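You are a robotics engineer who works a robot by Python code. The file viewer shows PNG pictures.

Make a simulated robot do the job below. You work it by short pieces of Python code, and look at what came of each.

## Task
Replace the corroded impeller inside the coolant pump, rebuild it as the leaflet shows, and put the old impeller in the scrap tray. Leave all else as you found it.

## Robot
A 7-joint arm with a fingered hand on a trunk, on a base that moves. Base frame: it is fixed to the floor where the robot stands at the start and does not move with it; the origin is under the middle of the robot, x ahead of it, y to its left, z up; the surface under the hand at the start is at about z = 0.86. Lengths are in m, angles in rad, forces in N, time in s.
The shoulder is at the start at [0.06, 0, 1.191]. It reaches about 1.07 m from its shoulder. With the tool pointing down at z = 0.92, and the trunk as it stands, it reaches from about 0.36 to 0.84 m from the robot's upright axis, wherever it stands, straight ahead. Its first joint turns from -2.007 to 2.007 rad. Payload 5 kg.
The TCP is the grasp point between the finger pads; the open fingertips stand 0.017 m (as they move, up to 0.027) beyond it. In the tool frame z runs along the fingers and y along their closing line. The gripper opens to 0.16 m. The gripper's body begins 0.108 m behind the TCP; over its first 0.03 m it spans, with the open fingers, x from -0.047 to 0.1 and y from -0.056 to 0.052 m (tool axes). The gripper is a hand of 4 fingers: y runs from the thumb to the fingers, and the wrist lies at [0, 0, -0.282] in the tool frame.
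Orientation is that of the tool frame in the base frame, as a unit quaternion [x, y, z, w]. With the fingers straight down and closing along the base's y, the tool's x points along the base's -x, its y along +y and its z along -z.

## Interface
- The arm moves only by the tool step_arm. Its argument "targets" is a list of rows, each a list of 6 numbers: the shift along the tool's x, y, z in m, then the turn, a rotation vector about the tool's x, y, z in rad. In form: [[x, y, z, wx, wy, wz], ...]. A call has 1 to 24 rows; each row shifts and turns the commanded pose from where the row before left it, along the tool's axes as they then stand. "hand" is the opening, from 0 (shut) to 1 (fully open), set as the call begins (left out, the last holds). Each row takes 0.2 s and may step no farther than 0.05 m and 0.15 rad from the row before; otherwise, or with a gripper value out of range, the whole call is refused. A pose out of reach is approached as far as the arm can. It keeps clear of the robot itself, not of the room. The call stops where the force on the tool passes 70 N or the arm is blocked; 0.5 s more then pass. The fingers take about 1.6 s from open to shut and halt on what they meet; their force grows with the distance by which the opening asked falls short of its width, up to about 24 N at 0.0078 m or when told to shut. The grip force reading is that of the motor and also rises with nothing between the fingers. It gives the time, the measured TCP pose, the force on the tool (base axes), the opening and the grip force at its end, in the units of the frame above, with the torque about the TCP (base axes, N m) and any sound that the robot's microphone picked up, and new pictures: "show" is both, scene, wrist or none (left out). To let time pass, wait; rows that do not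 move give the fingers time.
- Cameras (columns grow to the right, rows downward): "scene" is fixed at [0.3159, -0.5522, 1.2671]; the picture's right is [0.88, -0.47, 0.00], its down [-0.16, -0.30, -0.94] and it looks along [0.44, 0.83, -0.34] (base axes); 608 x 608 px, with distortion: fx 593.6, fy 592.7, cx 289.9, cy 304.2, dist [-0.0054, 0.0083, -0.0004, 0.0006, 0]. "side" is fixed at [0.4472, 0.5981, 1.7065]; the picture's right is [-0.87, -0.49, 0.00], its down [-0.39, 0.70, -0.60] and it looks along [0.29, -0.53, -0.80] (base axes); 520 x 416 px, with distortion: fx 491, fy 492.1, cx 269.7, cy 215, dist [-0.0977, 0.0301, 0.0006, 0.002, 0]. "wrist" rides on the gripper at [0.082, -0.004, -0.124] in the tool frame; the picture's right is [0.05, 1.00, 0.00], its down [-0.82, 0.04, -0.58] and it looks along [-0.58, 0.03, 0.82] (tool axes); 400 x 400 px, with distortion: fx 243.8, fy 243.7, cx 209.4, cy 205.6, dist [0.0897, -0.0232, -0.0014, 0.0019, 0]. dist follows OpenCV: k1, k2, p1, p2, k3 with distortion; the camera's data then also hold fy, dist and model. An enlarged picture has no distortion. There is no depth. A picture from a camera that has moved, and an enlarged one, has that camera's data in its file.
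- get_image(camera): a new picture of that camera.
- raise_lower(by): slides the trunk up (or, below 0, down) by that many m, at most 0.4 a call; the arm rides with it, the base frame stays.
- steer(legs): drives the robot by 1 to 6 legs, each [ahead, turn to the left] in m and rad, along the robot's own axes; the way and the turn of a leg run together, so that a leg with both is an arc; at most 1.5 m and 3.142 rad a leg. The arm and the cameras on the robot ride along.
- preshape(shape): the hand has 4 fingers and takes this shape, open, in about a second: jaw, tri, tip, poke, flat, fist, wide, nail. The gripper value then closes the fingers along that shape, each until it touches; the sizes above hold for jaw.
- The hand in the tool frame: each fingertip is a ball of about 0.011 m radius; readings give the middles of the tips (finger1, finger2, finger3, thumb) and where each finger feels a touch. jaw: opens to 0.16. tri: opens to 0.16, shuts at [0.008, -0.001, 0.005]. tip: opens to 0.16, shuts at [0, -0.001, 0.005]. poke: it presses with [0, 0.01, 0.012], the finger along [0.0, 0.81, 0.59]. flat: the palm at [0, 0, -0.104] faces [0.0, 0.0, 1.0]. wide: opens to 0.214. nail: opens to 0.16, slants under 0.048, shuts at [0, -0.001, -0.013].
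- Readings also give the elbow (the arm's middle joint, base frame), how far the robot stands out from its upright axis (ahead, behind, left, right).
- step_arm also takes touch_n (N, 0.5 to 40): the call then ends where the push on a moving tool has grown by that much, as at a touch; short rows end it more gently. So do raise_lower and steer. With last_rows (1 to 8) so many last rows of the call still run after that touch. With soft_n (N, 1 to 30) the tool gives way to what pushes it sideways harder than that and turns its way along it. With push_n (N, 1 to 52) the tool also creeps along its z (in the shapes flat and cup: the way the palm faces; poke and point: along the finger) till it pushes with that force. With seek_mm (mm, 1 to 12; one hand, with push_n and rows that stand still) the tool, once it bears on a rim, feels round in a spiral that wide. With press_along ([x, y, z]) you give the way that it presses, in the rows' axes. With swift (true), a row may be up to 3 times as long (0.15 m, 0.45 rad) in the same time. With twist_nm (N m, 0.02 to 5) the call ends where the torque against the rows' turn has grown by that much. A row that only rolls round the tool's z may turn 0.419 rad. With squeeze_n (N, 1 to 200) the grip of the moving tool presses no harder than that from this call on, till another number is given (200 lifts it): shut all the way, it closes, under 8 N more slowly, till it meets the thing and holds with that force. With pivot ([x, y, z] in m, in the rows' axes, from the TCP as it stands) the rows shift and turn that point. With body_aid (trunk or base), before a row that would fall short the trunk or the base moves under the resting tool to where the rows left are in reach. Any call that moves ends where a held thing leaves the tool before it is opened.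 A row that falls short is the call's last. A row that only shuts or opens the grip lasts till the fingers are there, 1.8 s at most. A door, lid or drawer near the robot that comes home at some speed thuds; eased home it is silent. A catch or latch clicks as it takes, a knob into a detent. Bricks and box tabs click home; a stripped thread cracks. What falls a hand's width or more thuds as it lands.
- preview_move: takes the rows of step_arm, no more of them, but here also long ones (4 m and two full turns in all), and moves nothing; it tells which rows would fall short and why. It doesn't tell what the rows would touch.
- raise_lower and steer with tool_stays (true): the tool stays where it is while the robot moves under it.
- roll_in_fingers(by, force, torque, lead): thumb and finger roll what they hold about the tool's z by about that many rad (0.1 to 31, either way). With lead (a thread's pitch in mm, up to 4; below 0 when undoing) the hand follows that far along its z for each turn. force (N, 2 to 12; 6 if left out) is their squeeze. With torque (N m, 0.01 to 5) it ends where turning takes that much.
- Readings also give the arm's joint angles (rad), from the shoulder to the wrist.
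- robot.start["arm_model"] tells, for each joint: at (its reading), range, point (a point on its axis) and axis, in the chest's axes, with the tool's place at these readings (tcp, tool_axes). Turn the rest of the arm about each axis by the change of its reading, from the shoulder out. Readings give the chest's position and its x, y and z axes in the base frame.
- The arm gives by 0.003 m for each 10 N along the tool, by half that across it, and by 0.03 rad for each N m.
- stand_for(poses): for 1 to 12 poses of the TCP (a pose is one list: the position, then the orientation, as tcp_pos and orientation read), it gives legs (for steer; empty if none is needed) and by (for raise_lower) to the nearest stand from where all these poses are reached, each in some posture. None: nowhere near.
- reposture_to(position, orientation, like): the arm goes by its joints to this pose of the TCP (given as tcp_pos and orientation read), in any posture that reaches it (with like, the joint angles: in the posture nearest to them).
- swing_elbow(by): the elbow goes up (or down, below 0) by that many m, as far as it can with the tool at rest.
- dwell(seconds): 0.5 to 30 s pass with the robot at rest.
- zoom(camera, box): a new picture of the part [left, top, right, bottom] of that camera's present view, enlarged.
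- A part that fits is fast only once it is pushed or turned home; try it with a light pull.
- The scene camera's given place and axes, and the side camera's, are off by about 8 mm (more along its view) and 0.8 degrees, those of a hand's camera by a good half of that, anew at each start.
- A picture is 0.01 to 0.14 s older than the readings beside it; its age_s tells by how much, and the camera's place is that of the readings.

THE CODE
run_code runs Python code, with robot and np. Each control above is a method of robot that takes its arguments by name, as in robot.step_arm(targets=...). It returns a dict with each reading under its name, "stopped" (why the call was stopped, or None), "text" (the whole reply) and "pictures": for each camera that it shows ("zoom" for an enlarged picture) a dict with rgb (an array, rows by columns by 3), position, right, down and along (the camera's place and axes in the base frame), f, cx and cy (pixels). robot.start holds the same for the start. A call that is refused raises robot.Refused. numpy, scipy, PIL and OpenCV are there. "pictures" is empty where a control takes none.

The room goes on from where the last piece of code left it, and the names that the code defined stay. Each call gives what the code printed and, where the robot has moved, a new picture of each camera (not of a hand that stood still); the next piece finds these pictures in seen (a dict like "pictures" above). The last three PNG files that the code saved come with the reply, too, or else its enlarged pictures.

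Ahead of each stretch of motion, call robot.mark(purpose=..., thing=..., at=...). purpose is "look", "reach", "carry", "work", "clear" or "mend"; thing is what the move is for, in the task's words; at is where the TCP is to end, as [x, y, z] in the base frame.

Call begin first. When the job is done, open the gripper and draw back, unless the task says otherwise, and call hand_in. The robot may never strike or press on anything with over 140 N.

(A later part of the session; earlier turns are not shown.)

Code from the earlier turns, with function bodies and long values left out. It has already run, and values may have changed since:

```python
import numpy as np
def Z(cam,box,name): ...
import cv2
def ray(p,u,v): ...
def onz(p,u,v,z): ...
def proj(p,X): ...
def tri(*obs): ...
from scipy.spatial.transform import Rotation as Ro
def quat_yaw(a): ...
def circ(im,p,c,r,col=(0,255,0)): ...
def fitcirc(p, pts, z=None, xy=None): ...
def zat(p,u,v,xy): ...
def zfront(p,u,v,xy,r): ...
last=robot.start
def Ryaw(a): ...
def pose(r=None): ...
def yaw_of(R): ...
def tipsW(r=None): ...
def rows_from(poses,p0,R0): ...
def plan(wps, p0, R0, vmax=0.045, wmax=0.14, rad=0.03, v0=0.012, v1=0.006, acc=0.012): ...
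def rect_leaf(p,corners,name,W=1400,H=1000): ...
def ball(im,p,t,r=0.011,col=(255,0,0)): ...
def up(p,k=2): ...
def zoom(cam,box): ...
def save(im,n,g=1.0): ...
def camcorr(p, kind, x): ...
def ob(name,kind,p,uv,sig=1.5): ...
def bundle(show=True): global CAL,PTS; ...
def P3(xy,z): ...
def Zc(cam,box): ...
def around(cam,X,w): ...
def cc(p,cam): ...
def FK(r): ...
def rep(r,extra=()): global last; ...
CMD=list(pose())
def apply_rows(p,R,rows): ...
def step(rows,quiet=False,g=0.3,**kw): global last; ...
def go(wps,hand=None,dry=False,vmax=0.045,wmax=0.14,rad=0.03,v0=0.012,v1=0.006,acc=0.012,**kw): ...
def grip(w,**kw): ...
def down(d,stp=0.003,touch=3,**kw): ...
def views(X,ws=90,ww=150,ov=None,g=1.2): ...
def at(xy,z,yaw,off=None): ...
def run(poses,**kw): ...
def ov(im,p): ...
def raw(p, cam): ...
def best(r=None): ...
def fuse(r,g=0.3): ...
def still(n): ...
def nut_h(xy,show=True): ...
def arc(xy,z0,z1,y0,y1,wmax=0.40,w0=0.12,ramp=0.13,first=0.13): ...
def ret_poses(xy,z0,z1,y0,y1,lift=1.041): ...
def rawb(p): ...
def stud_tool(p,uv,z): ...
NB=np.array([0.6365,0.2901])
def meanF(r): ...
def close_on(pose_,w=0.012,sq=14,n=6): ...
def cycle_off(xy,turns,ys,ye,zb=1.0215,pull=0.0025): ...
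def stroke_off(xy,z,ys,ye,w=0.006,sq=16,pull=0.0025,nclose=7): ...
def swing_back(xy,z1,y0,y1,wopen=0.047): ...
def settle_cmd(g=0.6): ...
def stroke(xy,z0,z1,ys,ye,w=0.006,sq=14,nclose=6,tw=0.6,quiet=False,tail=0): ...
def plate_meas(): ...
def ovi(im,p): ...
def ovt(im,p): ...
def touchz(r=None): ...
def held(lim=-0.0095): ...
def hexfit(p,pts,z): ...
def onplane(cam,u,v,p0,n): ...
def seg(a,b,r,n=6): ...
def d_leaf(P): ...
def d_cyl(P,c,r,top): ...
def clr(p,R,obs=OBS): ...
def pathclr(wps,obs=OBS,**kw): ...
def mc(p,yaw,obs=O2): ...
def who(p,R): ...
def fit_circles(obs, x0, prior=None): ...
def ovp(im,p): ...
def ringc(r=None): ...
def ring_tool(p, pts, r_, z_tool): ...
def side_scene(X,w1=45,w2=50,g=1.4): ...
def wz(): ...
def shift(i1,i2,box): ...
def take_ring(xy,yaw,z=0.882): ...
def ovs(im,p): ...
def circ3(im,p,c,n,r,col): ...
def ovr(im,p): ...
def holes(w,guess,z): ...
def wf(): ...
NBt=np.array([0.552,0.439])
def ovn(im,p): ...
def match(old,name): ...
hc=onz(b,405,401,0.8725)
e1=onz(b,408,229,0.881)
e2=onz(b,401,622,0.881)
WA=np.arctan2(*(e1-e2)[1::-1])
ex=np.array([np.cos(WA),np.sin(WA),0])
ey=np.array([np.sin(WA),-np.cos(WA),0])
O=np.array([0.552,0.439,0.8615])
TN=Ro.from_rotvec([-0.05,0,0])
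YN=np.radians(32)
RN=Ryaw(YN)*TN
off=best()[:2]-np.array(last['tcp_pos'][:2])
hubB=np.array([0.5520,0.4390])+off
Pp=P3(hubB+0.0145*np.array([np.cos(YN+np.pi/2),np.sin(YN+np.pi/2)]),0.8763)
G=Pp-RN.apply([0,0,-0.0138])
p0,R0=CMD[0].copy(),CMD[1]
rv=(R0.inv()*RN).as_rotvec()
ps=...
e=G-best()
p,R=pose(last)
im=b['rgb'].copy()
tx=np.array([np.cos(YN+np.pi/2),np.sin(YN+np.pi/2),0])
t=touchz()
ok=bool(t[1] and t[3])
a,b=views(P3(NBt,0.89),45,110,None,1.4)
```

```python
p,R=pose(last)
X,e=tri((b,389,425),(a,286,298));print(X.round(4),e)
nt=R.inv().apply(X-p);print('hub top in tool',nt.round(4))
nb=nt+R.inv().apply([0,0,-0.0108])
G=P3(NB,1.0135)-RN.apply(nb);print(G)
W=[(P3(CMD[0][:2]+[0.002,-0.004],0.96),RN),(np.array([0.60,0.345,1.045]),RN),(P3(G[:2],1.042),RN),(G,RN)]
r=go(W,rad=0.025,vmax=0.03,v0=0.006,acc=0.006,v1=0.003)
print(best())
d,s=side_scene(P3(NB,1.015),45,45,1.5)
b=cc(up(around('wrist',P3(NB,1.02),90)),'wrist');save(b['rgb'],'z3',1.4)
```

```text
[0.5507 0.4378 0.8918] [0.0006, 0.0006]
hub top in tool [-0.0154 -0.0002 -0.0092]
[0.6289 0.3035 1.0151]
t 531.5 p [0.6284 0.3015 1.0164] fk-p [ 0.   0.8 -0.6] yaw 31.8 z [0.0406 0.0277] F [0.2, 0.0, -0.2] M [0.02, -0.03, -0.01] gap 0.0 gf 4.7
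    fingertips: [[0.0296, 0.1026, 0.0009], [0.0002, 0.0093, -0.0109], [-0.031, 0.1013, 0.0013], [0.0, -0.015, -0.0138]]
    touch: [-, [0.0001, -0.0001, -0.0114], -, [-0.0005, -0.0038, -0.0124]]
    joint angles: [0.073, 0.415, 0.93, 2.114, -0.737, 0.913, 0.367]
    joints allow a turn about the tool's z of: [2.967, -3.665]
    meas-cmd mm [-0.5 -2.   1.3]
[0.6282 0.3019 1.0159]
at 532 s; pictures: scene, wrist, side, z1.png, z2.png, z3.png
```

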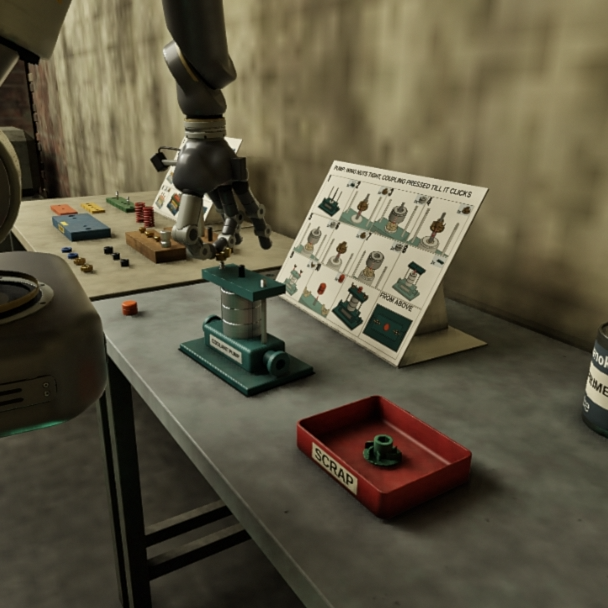

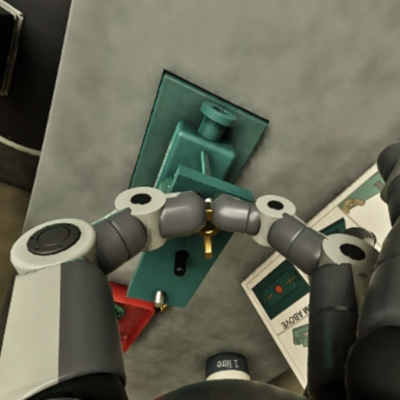

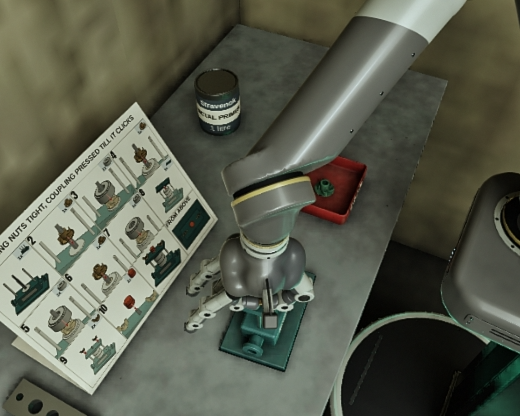

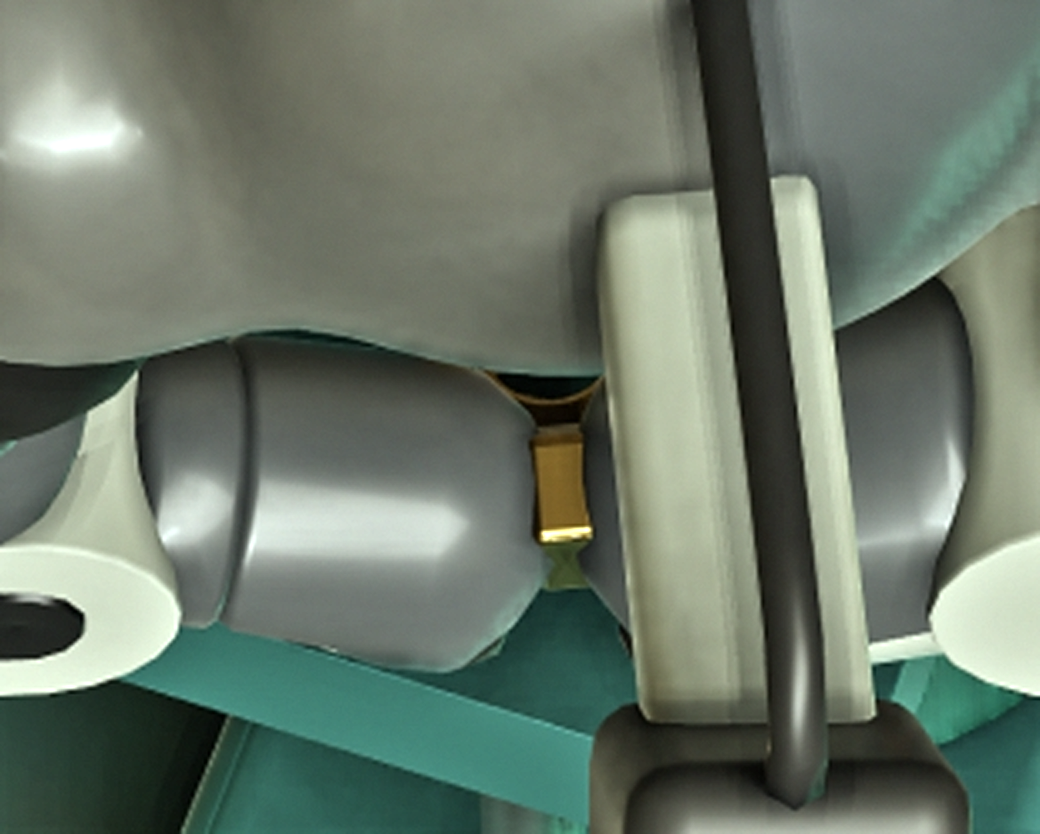

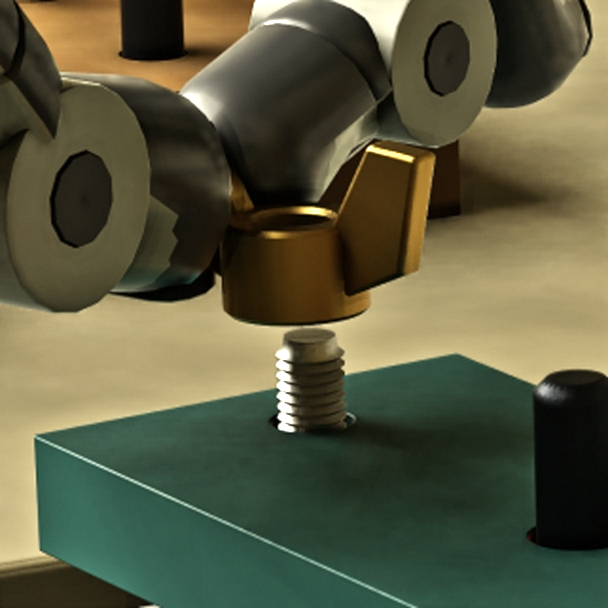

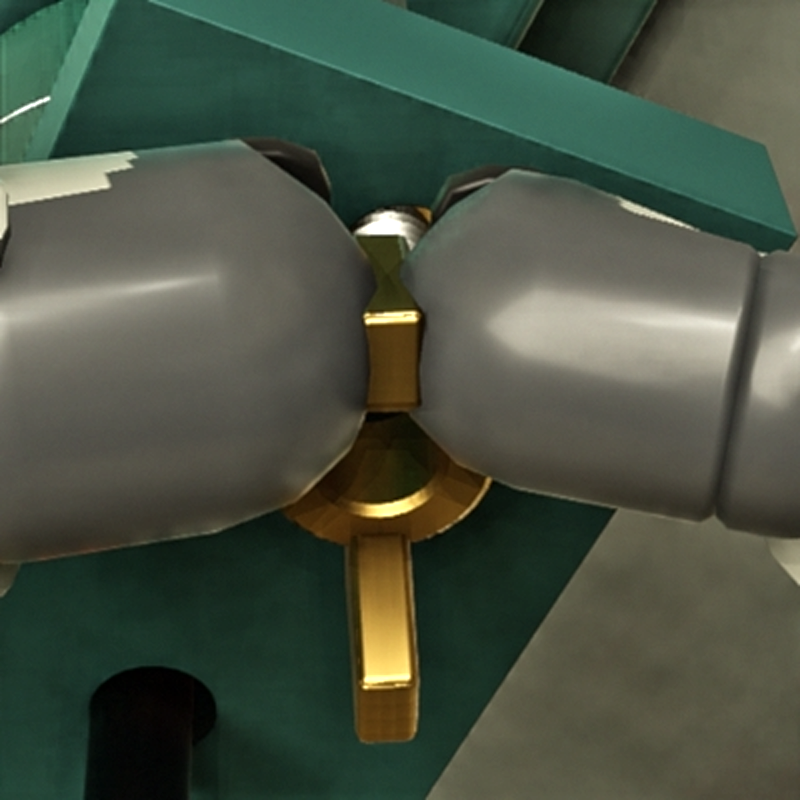

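```python
Xn,e=tri((b,388,455),(s,291,219),(d,547,347));print('hub top',Xn.round(4),e)
print('nut bottom (scene ray)',zat(s,296,308,Xn[:2]).round(4),' stud top',zat(s,309.5,336,NB).round(4))
print('stud proj wrist',proj(b,P3(NB,1.0)),' side',proj(d,P3(NB,1.0095)))
# wing tips: inner top corners
A1=onz(b,391,317,Xn[2]+0.0103);A2=onz(b,386,684,Xn[2]+0.0103);print(A1.round(4),A2.round(4),np.degrees(np.arctan2(*(A1-A2)[1::-1])))
Xw,e=tri((b,386,684),(s,377,147));print(Xw.round(4),e,(Xw-Xn).round(4))
print(proj(s,P3(NB,1.02))-proj(s,P3(NB,1.01)))
```

```text
hub top [0.6352 0.2891 1.025 ] [0.0005, 0.0002, 0.0003]
nut bottom (scene ray) [0.6353 0.2891 1.0143]  stud top [0.6372 0.2898 1.0105]
stud proj wrist [391.3611 245.4027]  side [525.2695 452.9074]
[0.6241 0.3049 1.0353] [0.642  0.2783 1.0353] 123.90914621195864
[0.6418 0.2784 1.0352] [0.0002, 0.0002] [ 0.0066 -0.0108  0.0102]
[ -2.7077 -83.8203]
at 532 s; pictures: none, as the robot has not moved
```

```python
p0=CMD[0].copy();dxy=np.array([0.0018,0.0006])
ps=[(np.r_[p0[:2]+dxy*f,p0[2]-dz],RN) for f,dz in ((0.7,0.0005),(1,0.0013),(1,0.0025),(1,0.004),(1,0.0055),(1,0.007),(1,0.0083))]
r=run(ps,touch_n=1.8,g=0.2);print(r['stopped'],best())
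d,s=side_scene(P3(NB,1.015),45,45,1.5)
b=cc(up(around('wrist',P3(NB,1.02),90)),'wrist');save(b['rgb'],'z3',1.4)
```

```text
t 533.3 p [0.6308 0.3025 1.0073] fk-p [-1.2  1.9  0.4] yaw 31.9 z [0.0441 0.0259] F [-0.6, -0.7, 0.3] M [0.0, 0.01, -0.01] gap 0.0 gf 4.3
    fingertips: [[0.0296, 0.1026, 0.0009], [0.0002, 0.0093, -0.0109], [-0.031, 0.1013, 0.0013], [0.0, -0.015, -0.0138]]
    touch: [-, [0.0002, -0.0003, -0.0119], -, [-0.0004, -0.0039, -0.0115]]
    joint angles: [0.052, 0.435, 0.911, 2.112, -0.754, 0.899, 0.387]
    joints allow a turn about the tool's z of: [2.967, -3.665]
    meas-cmd mm [ 0.3 -1.1  0.2]
None [0.63   0.3034 1.0073]
at 533 s; pictures: scene, wrist, side, z1.png, z2.png, z3.png
```

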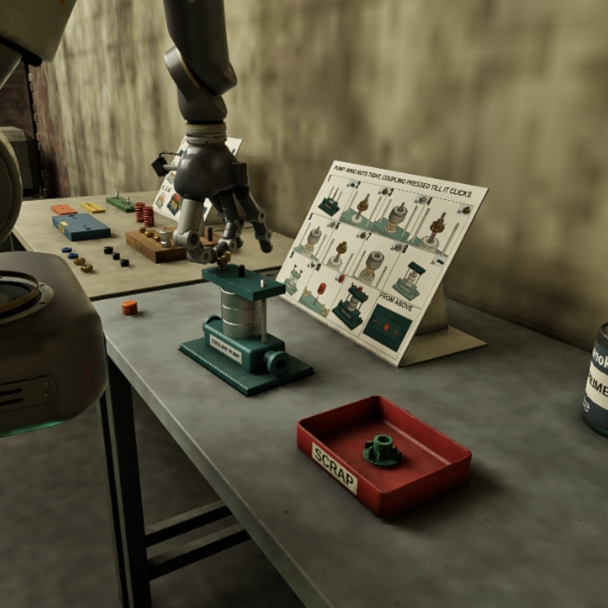

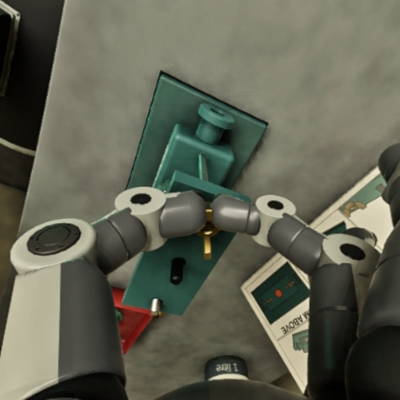

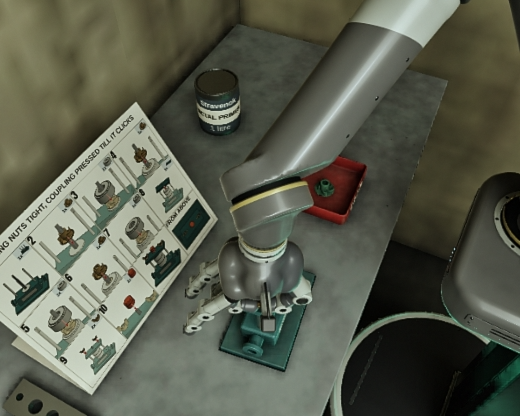

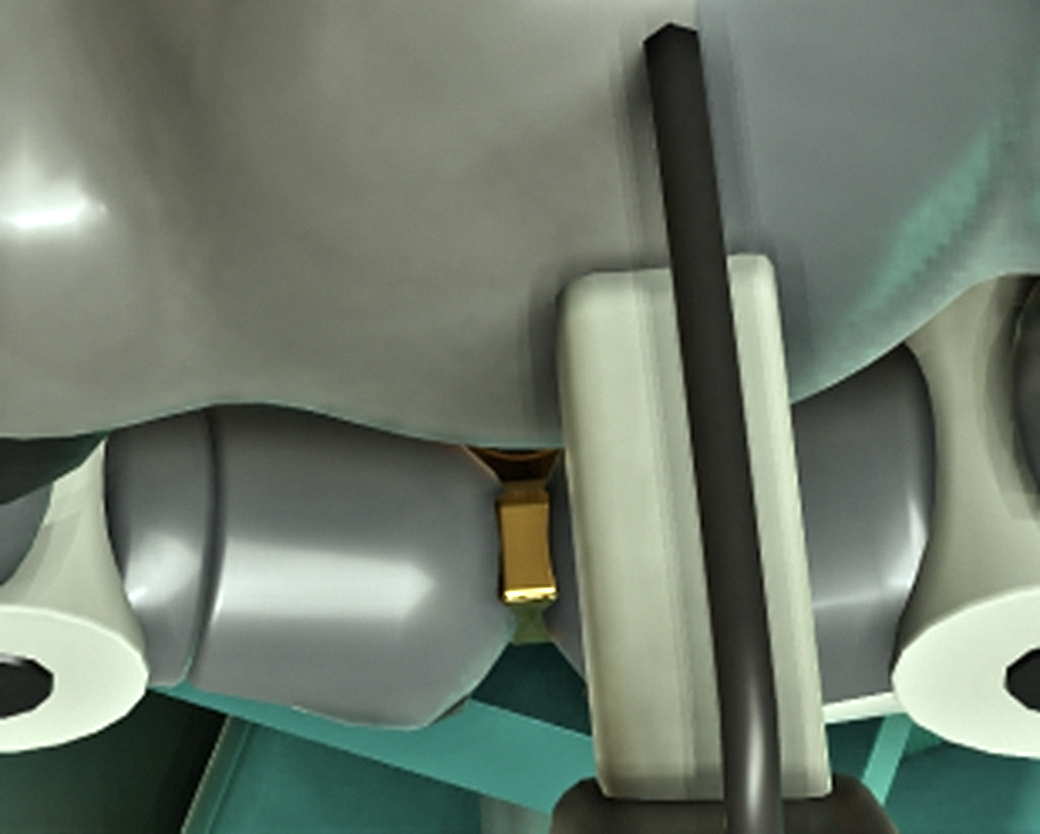

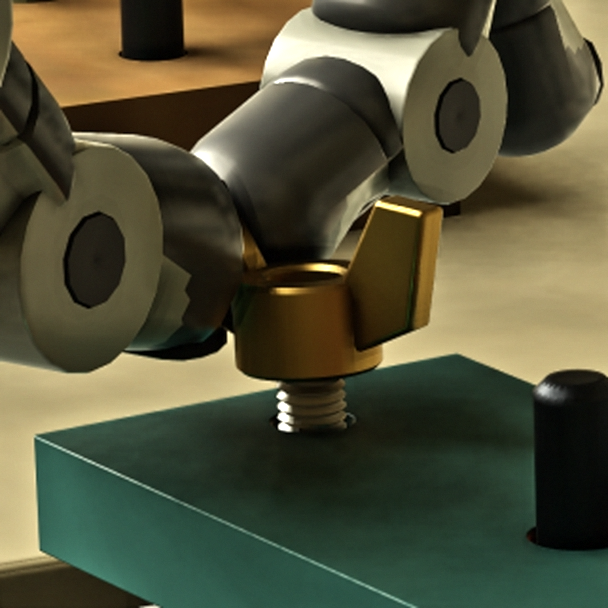

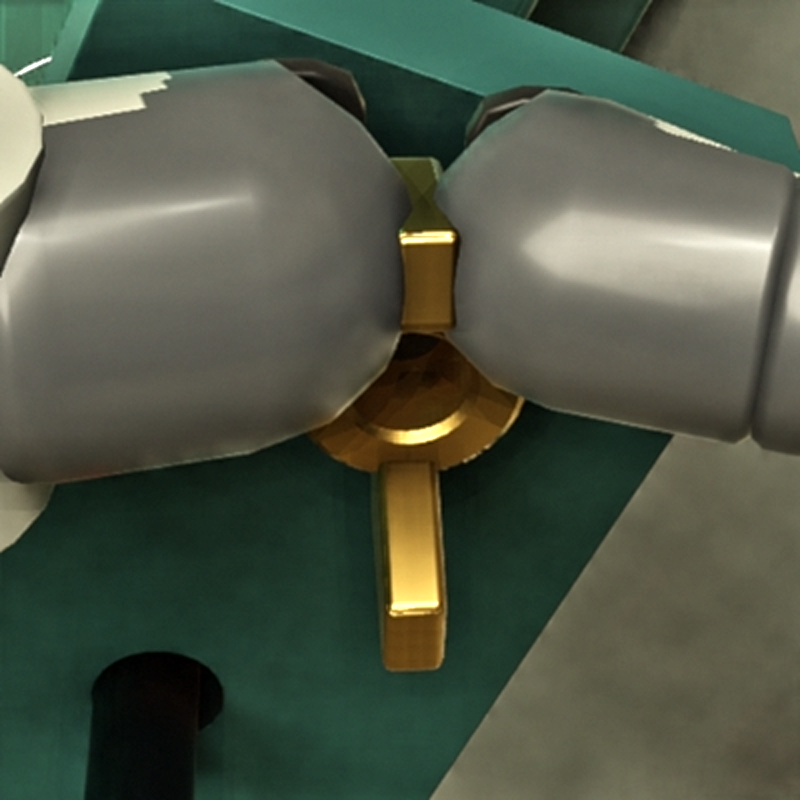

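```python
p0=CMD[0].copy();dxy=np.array([-0.0002,-0.0008])
ps=[(np.r_[p0[:2]+dxy*f,p0[2]-dz],RN) for f,dz in ((0.7,0.0004),(1,0.0012),(1,0.002))]
r=run(ps,touch_n=1.8,g=0.2);print(r['stopped'],best())
d,s=side_scene(P3(NB,1.015),45,45,1.5)
b=cc(up(around('wrist',P3(NB,1.02),90)),'wrist');save(b['rgb'],'z1',1.4)
```

```text
t 534.4 p [0.6308 0.3028 1.005 ] fk-p [-1.   1.2  1.5] yaw 31.8 z [0.0423 0.0268] F [0.6, -0.7, 0.8] M [-0.01, 0.06, 0.01] gap 0.0003 gf 5.8
    fingertips: [[0.0306, 0.0967, 0.003], [0.0001, 0.0089, -0.012], [-0.0303, 0.0968, 0.0039], [0.0, -0.015, -0.0138]]
    touch: [-, [-0.0003, -0.0006, -0.0129], -, [-0.0022, -0.0046, -0.0097]]
    joint angles: [0.052, 0.436, 0.909, 2.114, -0.754, 0.894, 0.389]
    joints allow a turn about the tool's z of: [2.967, -3.665]
    stopped in row 3: the force on the tool changed by as much as was asked; the commanded pose now lies on the row's line, as far along as the tool got
    meas-cmd mm [ 0.6  0.  -0.1]
stopped in row 3: the force on the tool changed by as much as was asked; the commanded pose now lies on the row's line, as far along as the tool got [0.6301 0.3034 1.0056]
at 534 s; pictures: scene, wrist, side, z2.png, z1.png
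```

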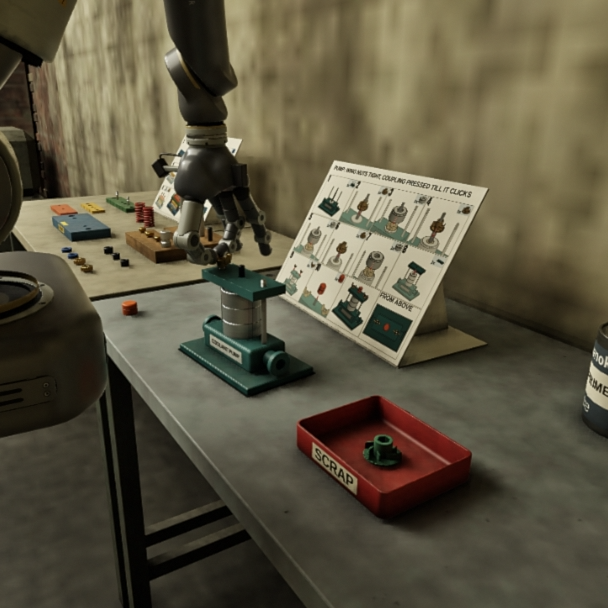

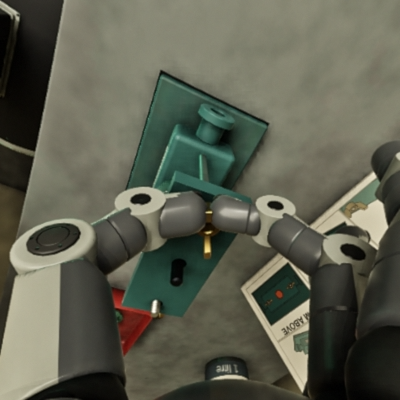

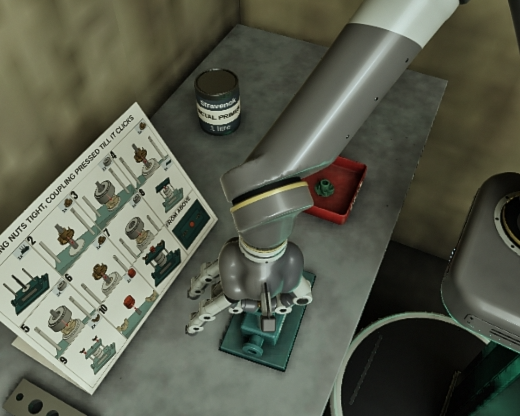

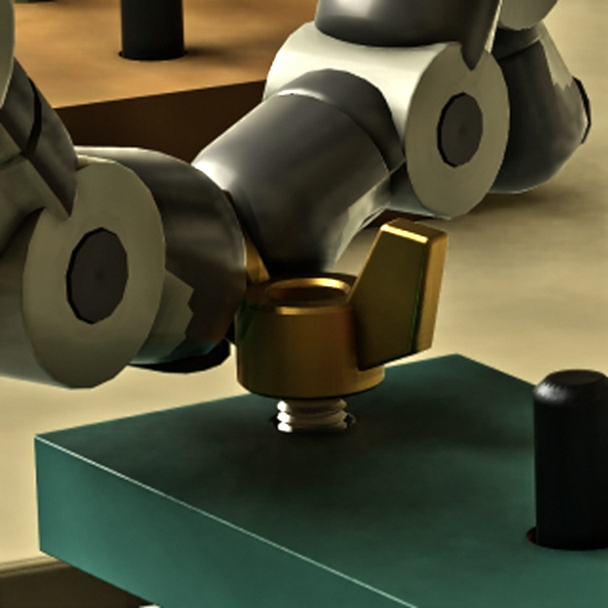

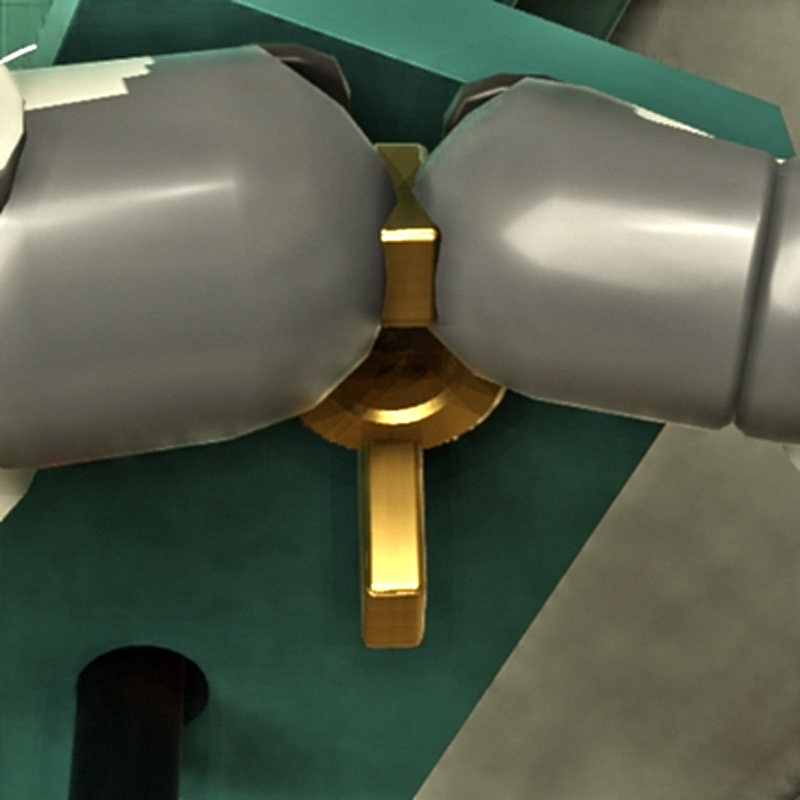

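```python
robot.mark(purpose='reach',thing='wing nut',at=[NB[0],NB[1],1.020])
NBt_=np.array([0.6368,0.2899])
r=step(still(2),hand=0.03/0.16,g=0.3,quiet=True)
s=cc(around('scene',P3(NB,1.015),45),'scene');save(s['rgb'],'z1',1.5)
p0=CMD[0].copy()
r=run([(p0+[0,0,0.008],RN),(p0+[0.001,-0.002,0.022],RN),(P3(0.5*(p0[:2]+NBt_),1.04),Ryaw(YN)*Ro.from_rotvec([-0.02,0,0])),(P3(NBt_,1.047),Ryaw(YN+0.1))],quiet=True,g=0.4)
r=robot.preshape(shape='jaw')
Y0=np.radians(216)
ps=arc(NBt_,1.047,1.047,YN+0.1,Y0,wmax=0.41,w0=0.15,ramp=0.16,first=0.14)
r=run(ps,hand=0.032/0.16,quiet=True,g=0.4)
r=run([at(NBt_,z,Y0) for z in (1.04,1.031,1.024,1.0215,1.0205)],g=0.3)
print((best()-at(NBt_,1.0205,Y0)[0])*1000)
d,s=side_scene(P3(NB,1.015),60,60,1.5)
b=cc(up(around('wrist',P3(NB,1.02),130)),'wrist');save(b['rgb'],'z3',1.4)
```

```text
t 542.2 p [0.6346 0.2884 1.0204] fk-p [ 0.4 -0.1  0.6] yaw -143.9 z [-0.0018  0.0009] F [-0.5, 0.1, 0.1] M [0.03, -0.02, 0.0] gap 0.0337 gf 0.0
    fingertips: [[0.03, 0.0256, 0.0055], [0.0004, 0.027, 0.0056], [-0.0298, 0.0253, 0.0056], [0.0003, -0.0284, 0.0042]]
    joint angles: [0.375, 0.773, 1.372, 2.08, -1.237, 1.272, -2.681]
    joints allow a turn about the tool's z of: [6.283, -0.349]
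    meas-cmd mm [-1.8 -1.2 -0.1]
[-1.8365 -1.276  -0.011 ]
at 542 s; pictures: scene, wrist, side, z1.png, z2.png, z3.png
```

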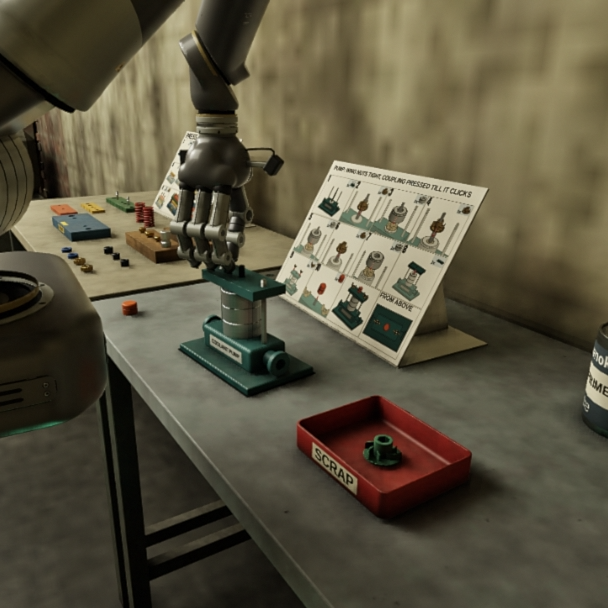

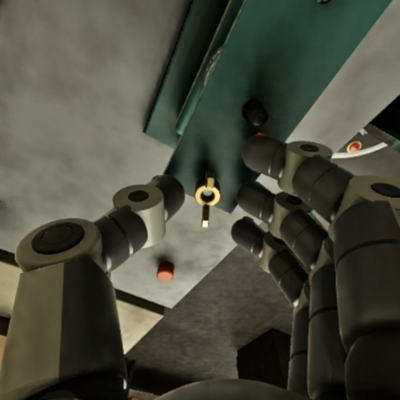

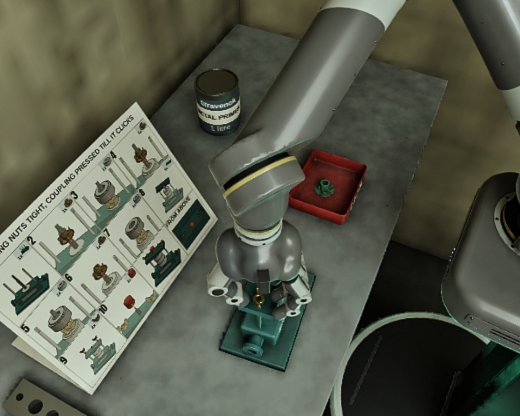

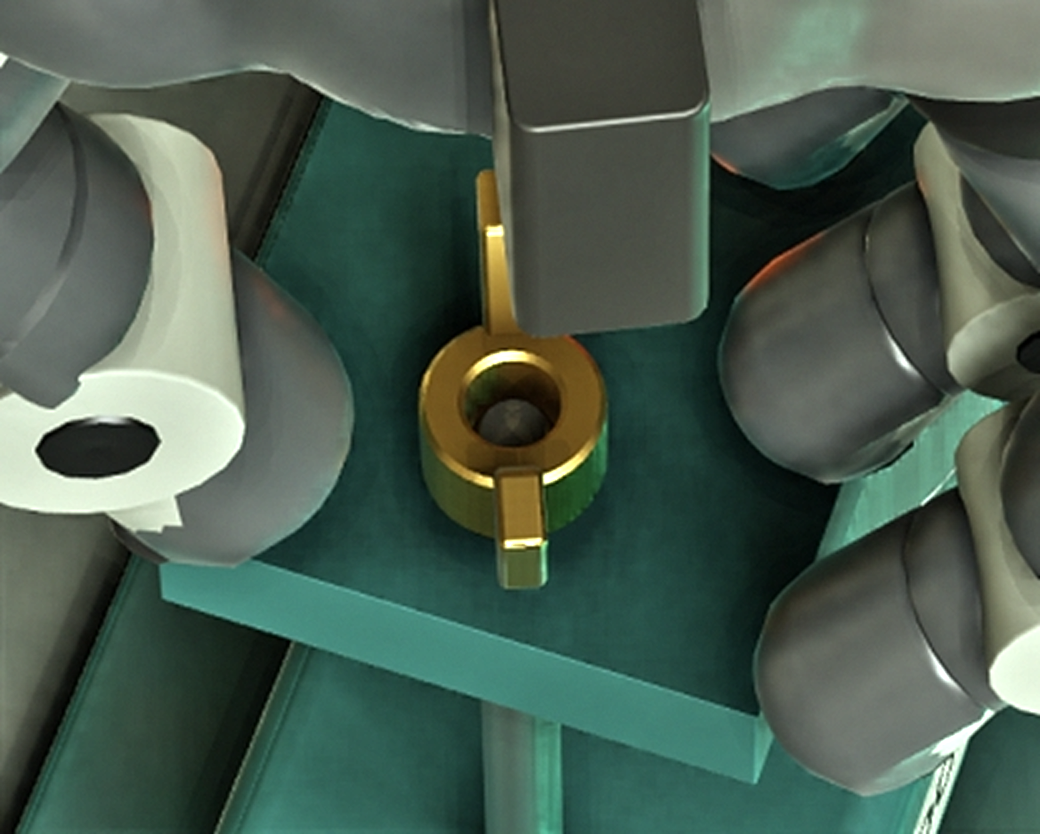

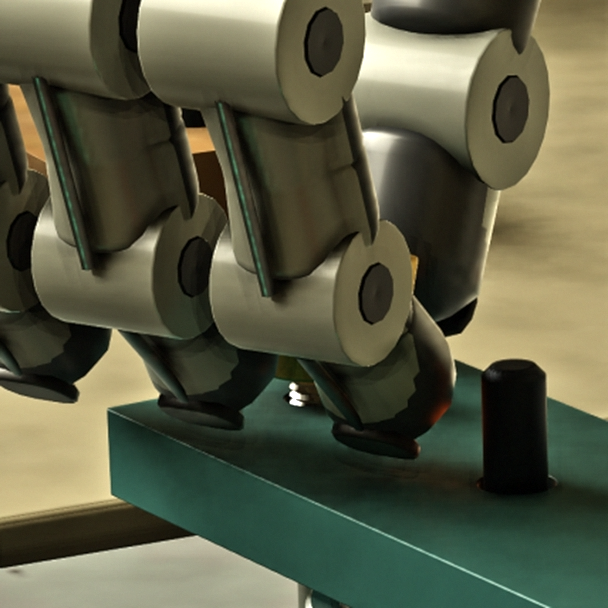

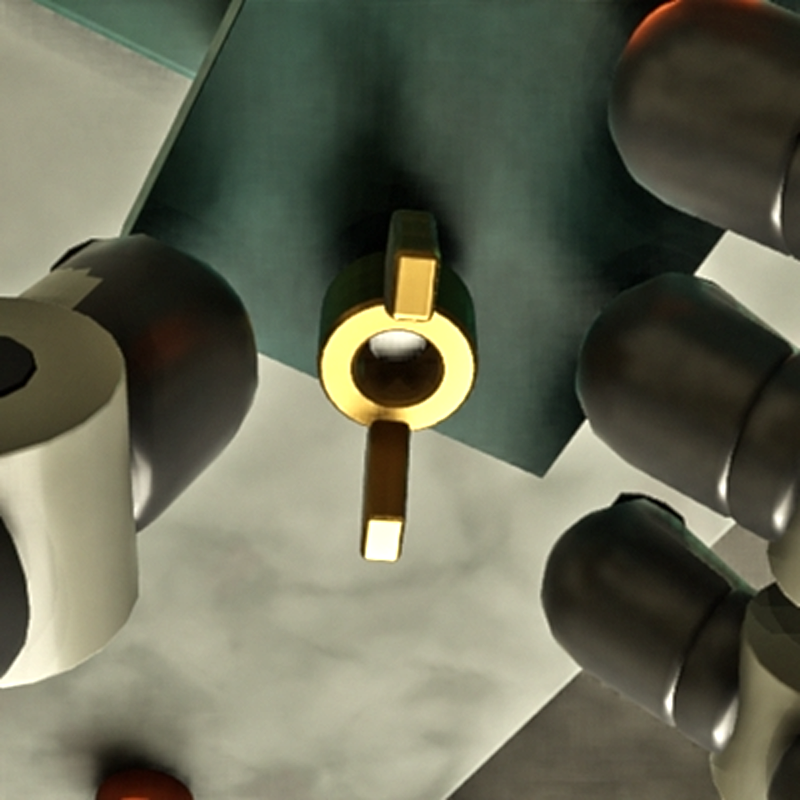

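```python
robot.mark(purpose='work',thing='wing nut',at=[NB[0],NB[1],1.0195])
settle_cmd(0.8)
Y1=np.radians(-140)
r=stroke(NBt_,1.0200,1.0192,Y0,Y1,w=0.006,sq=12,nclose=5,tw=0.35)
def nutview(xy):
    s=cc(around('scene',P3(xy,1.012),45),'scene');d=cc(up(around('side',P3(xy,1.012),45)),'side');b=cc(up(around('wrist',P3(xy,1.012),110)),'wrist')
    save(np.hstack([cv2.resize(s['rgb'],(600,600)),cv2.resize(d['rgb'][:,100:934],(600,600)),cv2.resize(b['rgb'],(600,600))]),'z1',1.5);return s,d,b
s,d,b=nutview(NB)
```

```text
closed: gf 11.8 F [1.9, 1.7, -1.3] z 1.0195 ['touch: [-, [-0.0007, 0.0102, 0.006], -, [0.0005, -0.0075, 0.0062]]']
t 548.0 p [0.6372 0.2901 1.0216] fk-p [ 0.4  1.1 -1.3] yaw -140.1 z [-0.0027 -0.001 ] F [0.1, 3.1, 1.4] M [0.01, 0.0, 0.02] gap 0.0089 gf 9.4
    fingertips: [[0.0298, 0.0089, 0.0038], [0.0, 0.018, 0.0057], [-0.0301, 0.0092, 0.0038], [0.0003, -0.0157, 0.0046]]
    touch: [-, [-0.0011, 0.0097, 0.0081], -, [0.0013, -0.0056, 0.008]]
    joint angles: [-0.393, 0.305, 0.342, 2.068, -0.386, 0.927, 3.021]
    joints allow a turn about the tool's z of: [0.0, -6.283]
    meas-cmd mm [0.8 0.5 2.4]
at 548 s; pictures: scene, wrist, side, z1.png
```

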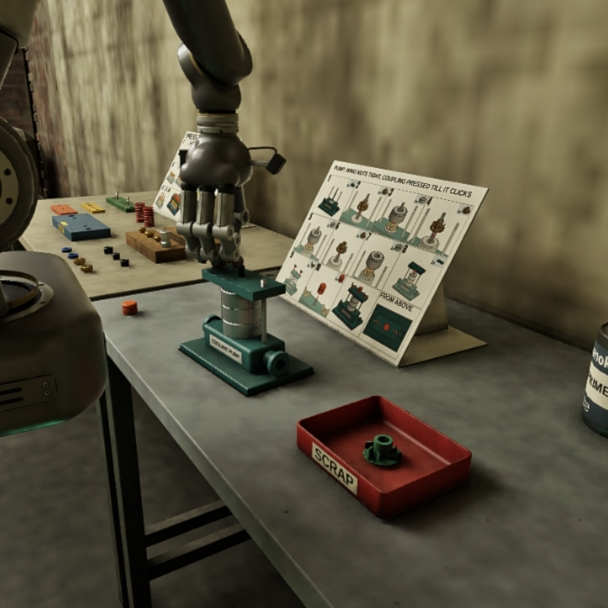

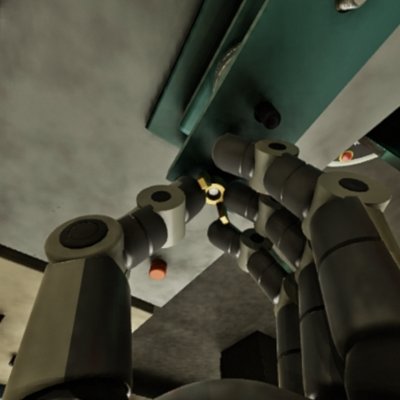

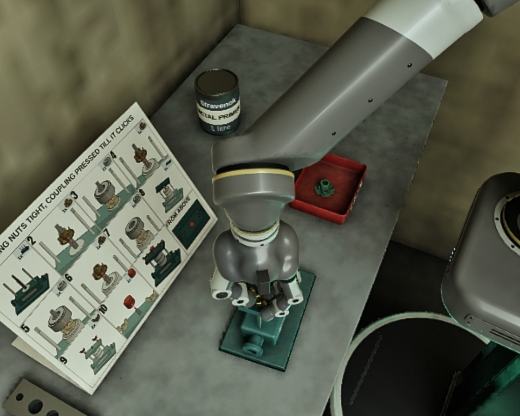

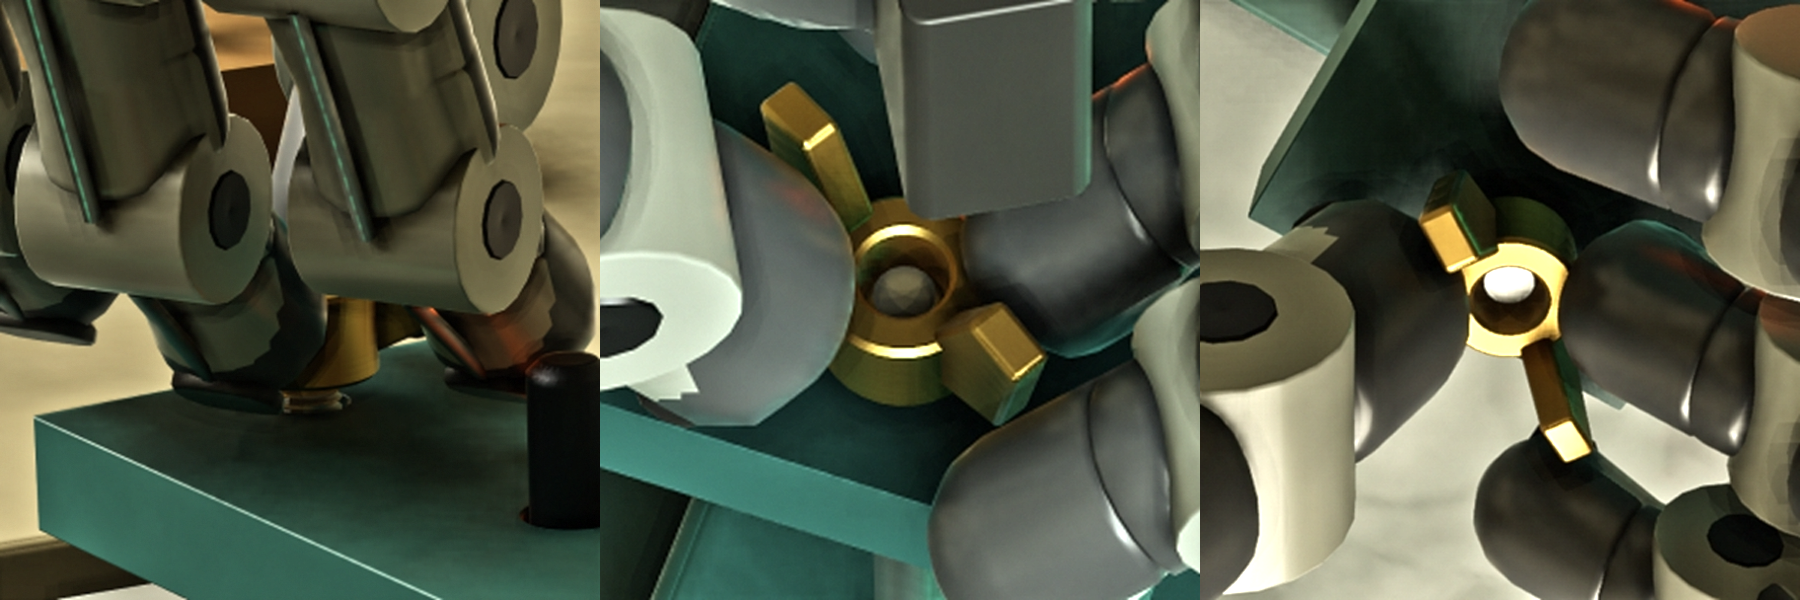

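```python
for k in range(2):
    robot.mark(purpose='work',thing='wing nut',at=[NB[0],NB[1],1.0195])
    r=swing_back(NBt_,1.0200,Y1,Y0,wopen=0.040)
    if r['stopped']: break
    settle_cmd(0.6)
    r=stroke(NBt_,1.0198,1.0192,Y0,Y1,w=0.006,sq=12,nclose=5,tw=0.35)
    s,d,b=nutview(NB)
    import shutil;shutil.copy('z1.png','y%d.png'%k)
    if r['stopped']: break
```

```text
at start: meas-target [2.5 1.1 0.3] None ['joint angles: [0.339, 0.703, 1.302, 2.068, -1.145, 1.208, -2.716]']
closed: gf 11.8 F [2.3, 2.2, 0.5] z 1.0197 ['touch: [-, [-0.0019, 0.0086, 0.0062], -, [0.0015, -0.0082, 0.0064]]']
t 560.8 p [0.6376 0.2898 1.0209] fk-p [ 0.2 -0.3  0.1] yaw -139.9 z [-0.0025 -0.0054] F [-0.4, 0.1, 1.4] M [0.0, 0.0, 0.06] gap 0.0096 gf 5.4
    fingertips: [[0.0304, 0.011, 0.0054], [0.0003, 0.0157, 0.0071], [-0.0295, 0.0109, 0.0051], [-0.0006, -0.0172, 0.0042]]
    touch: [-, [-0.0015, 0.0082, 0.0098], -, [0.0015, -0.0083, 0.0091]]
    joint angles: [-0.483, 0.293, 0.237, 2.07, -0.342, 0.925, 2.976]
    joints allow a turn about the tool's z of: [0.0, -6.283]
    meas-cmd mm [1.2 0.2 1.7]
at start: meas-target [-0.1 -0.   0.8] None ['joint angles: [0.325, 0.653, 1.265, 2.077, -1.082, 1.164, -2.737]']
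closed: gf 11.8 F [1.8, 2.0, -0.5] z 1.0196 ['touch: [-, [0.0002, 0.0087, 0.0073], -, [0.0009, -0.0086, 0.0082]]']
t 573.9 p [0.6366 0.2897 1.0203] fk-p [0.7 1.4 0.1] yaw -140.1 z [-0.0018  0.0008] F [-0.3, -0.4, 1.1] M [0.01, 0.02, 0.03] gap 0.0089 gf 4.7
    fingertips: [[0.0303, 0.0111, 0.0055], [-0.0001, 0.0159, 0.0065], [-0.03, 0.0106, 0.0046], [-0.0001, -0.0172, 0.0039]]
    touch: [-, [0.0, 0.0086, 0.0102], -, [0.003, -0.0089, 0.0069]]
    joint angles: [-0.564, 0.288, 0.147, 2.073, -0.297, 0.913, 2.948]
    joints allow a turn about the tool's z of: [0.175, -6.283]
    meas-cmd mm [0.2 0.1 1.1]
at 574 s; pictures: scene, wrist, side, y0.png, z1.png, y1.png
```

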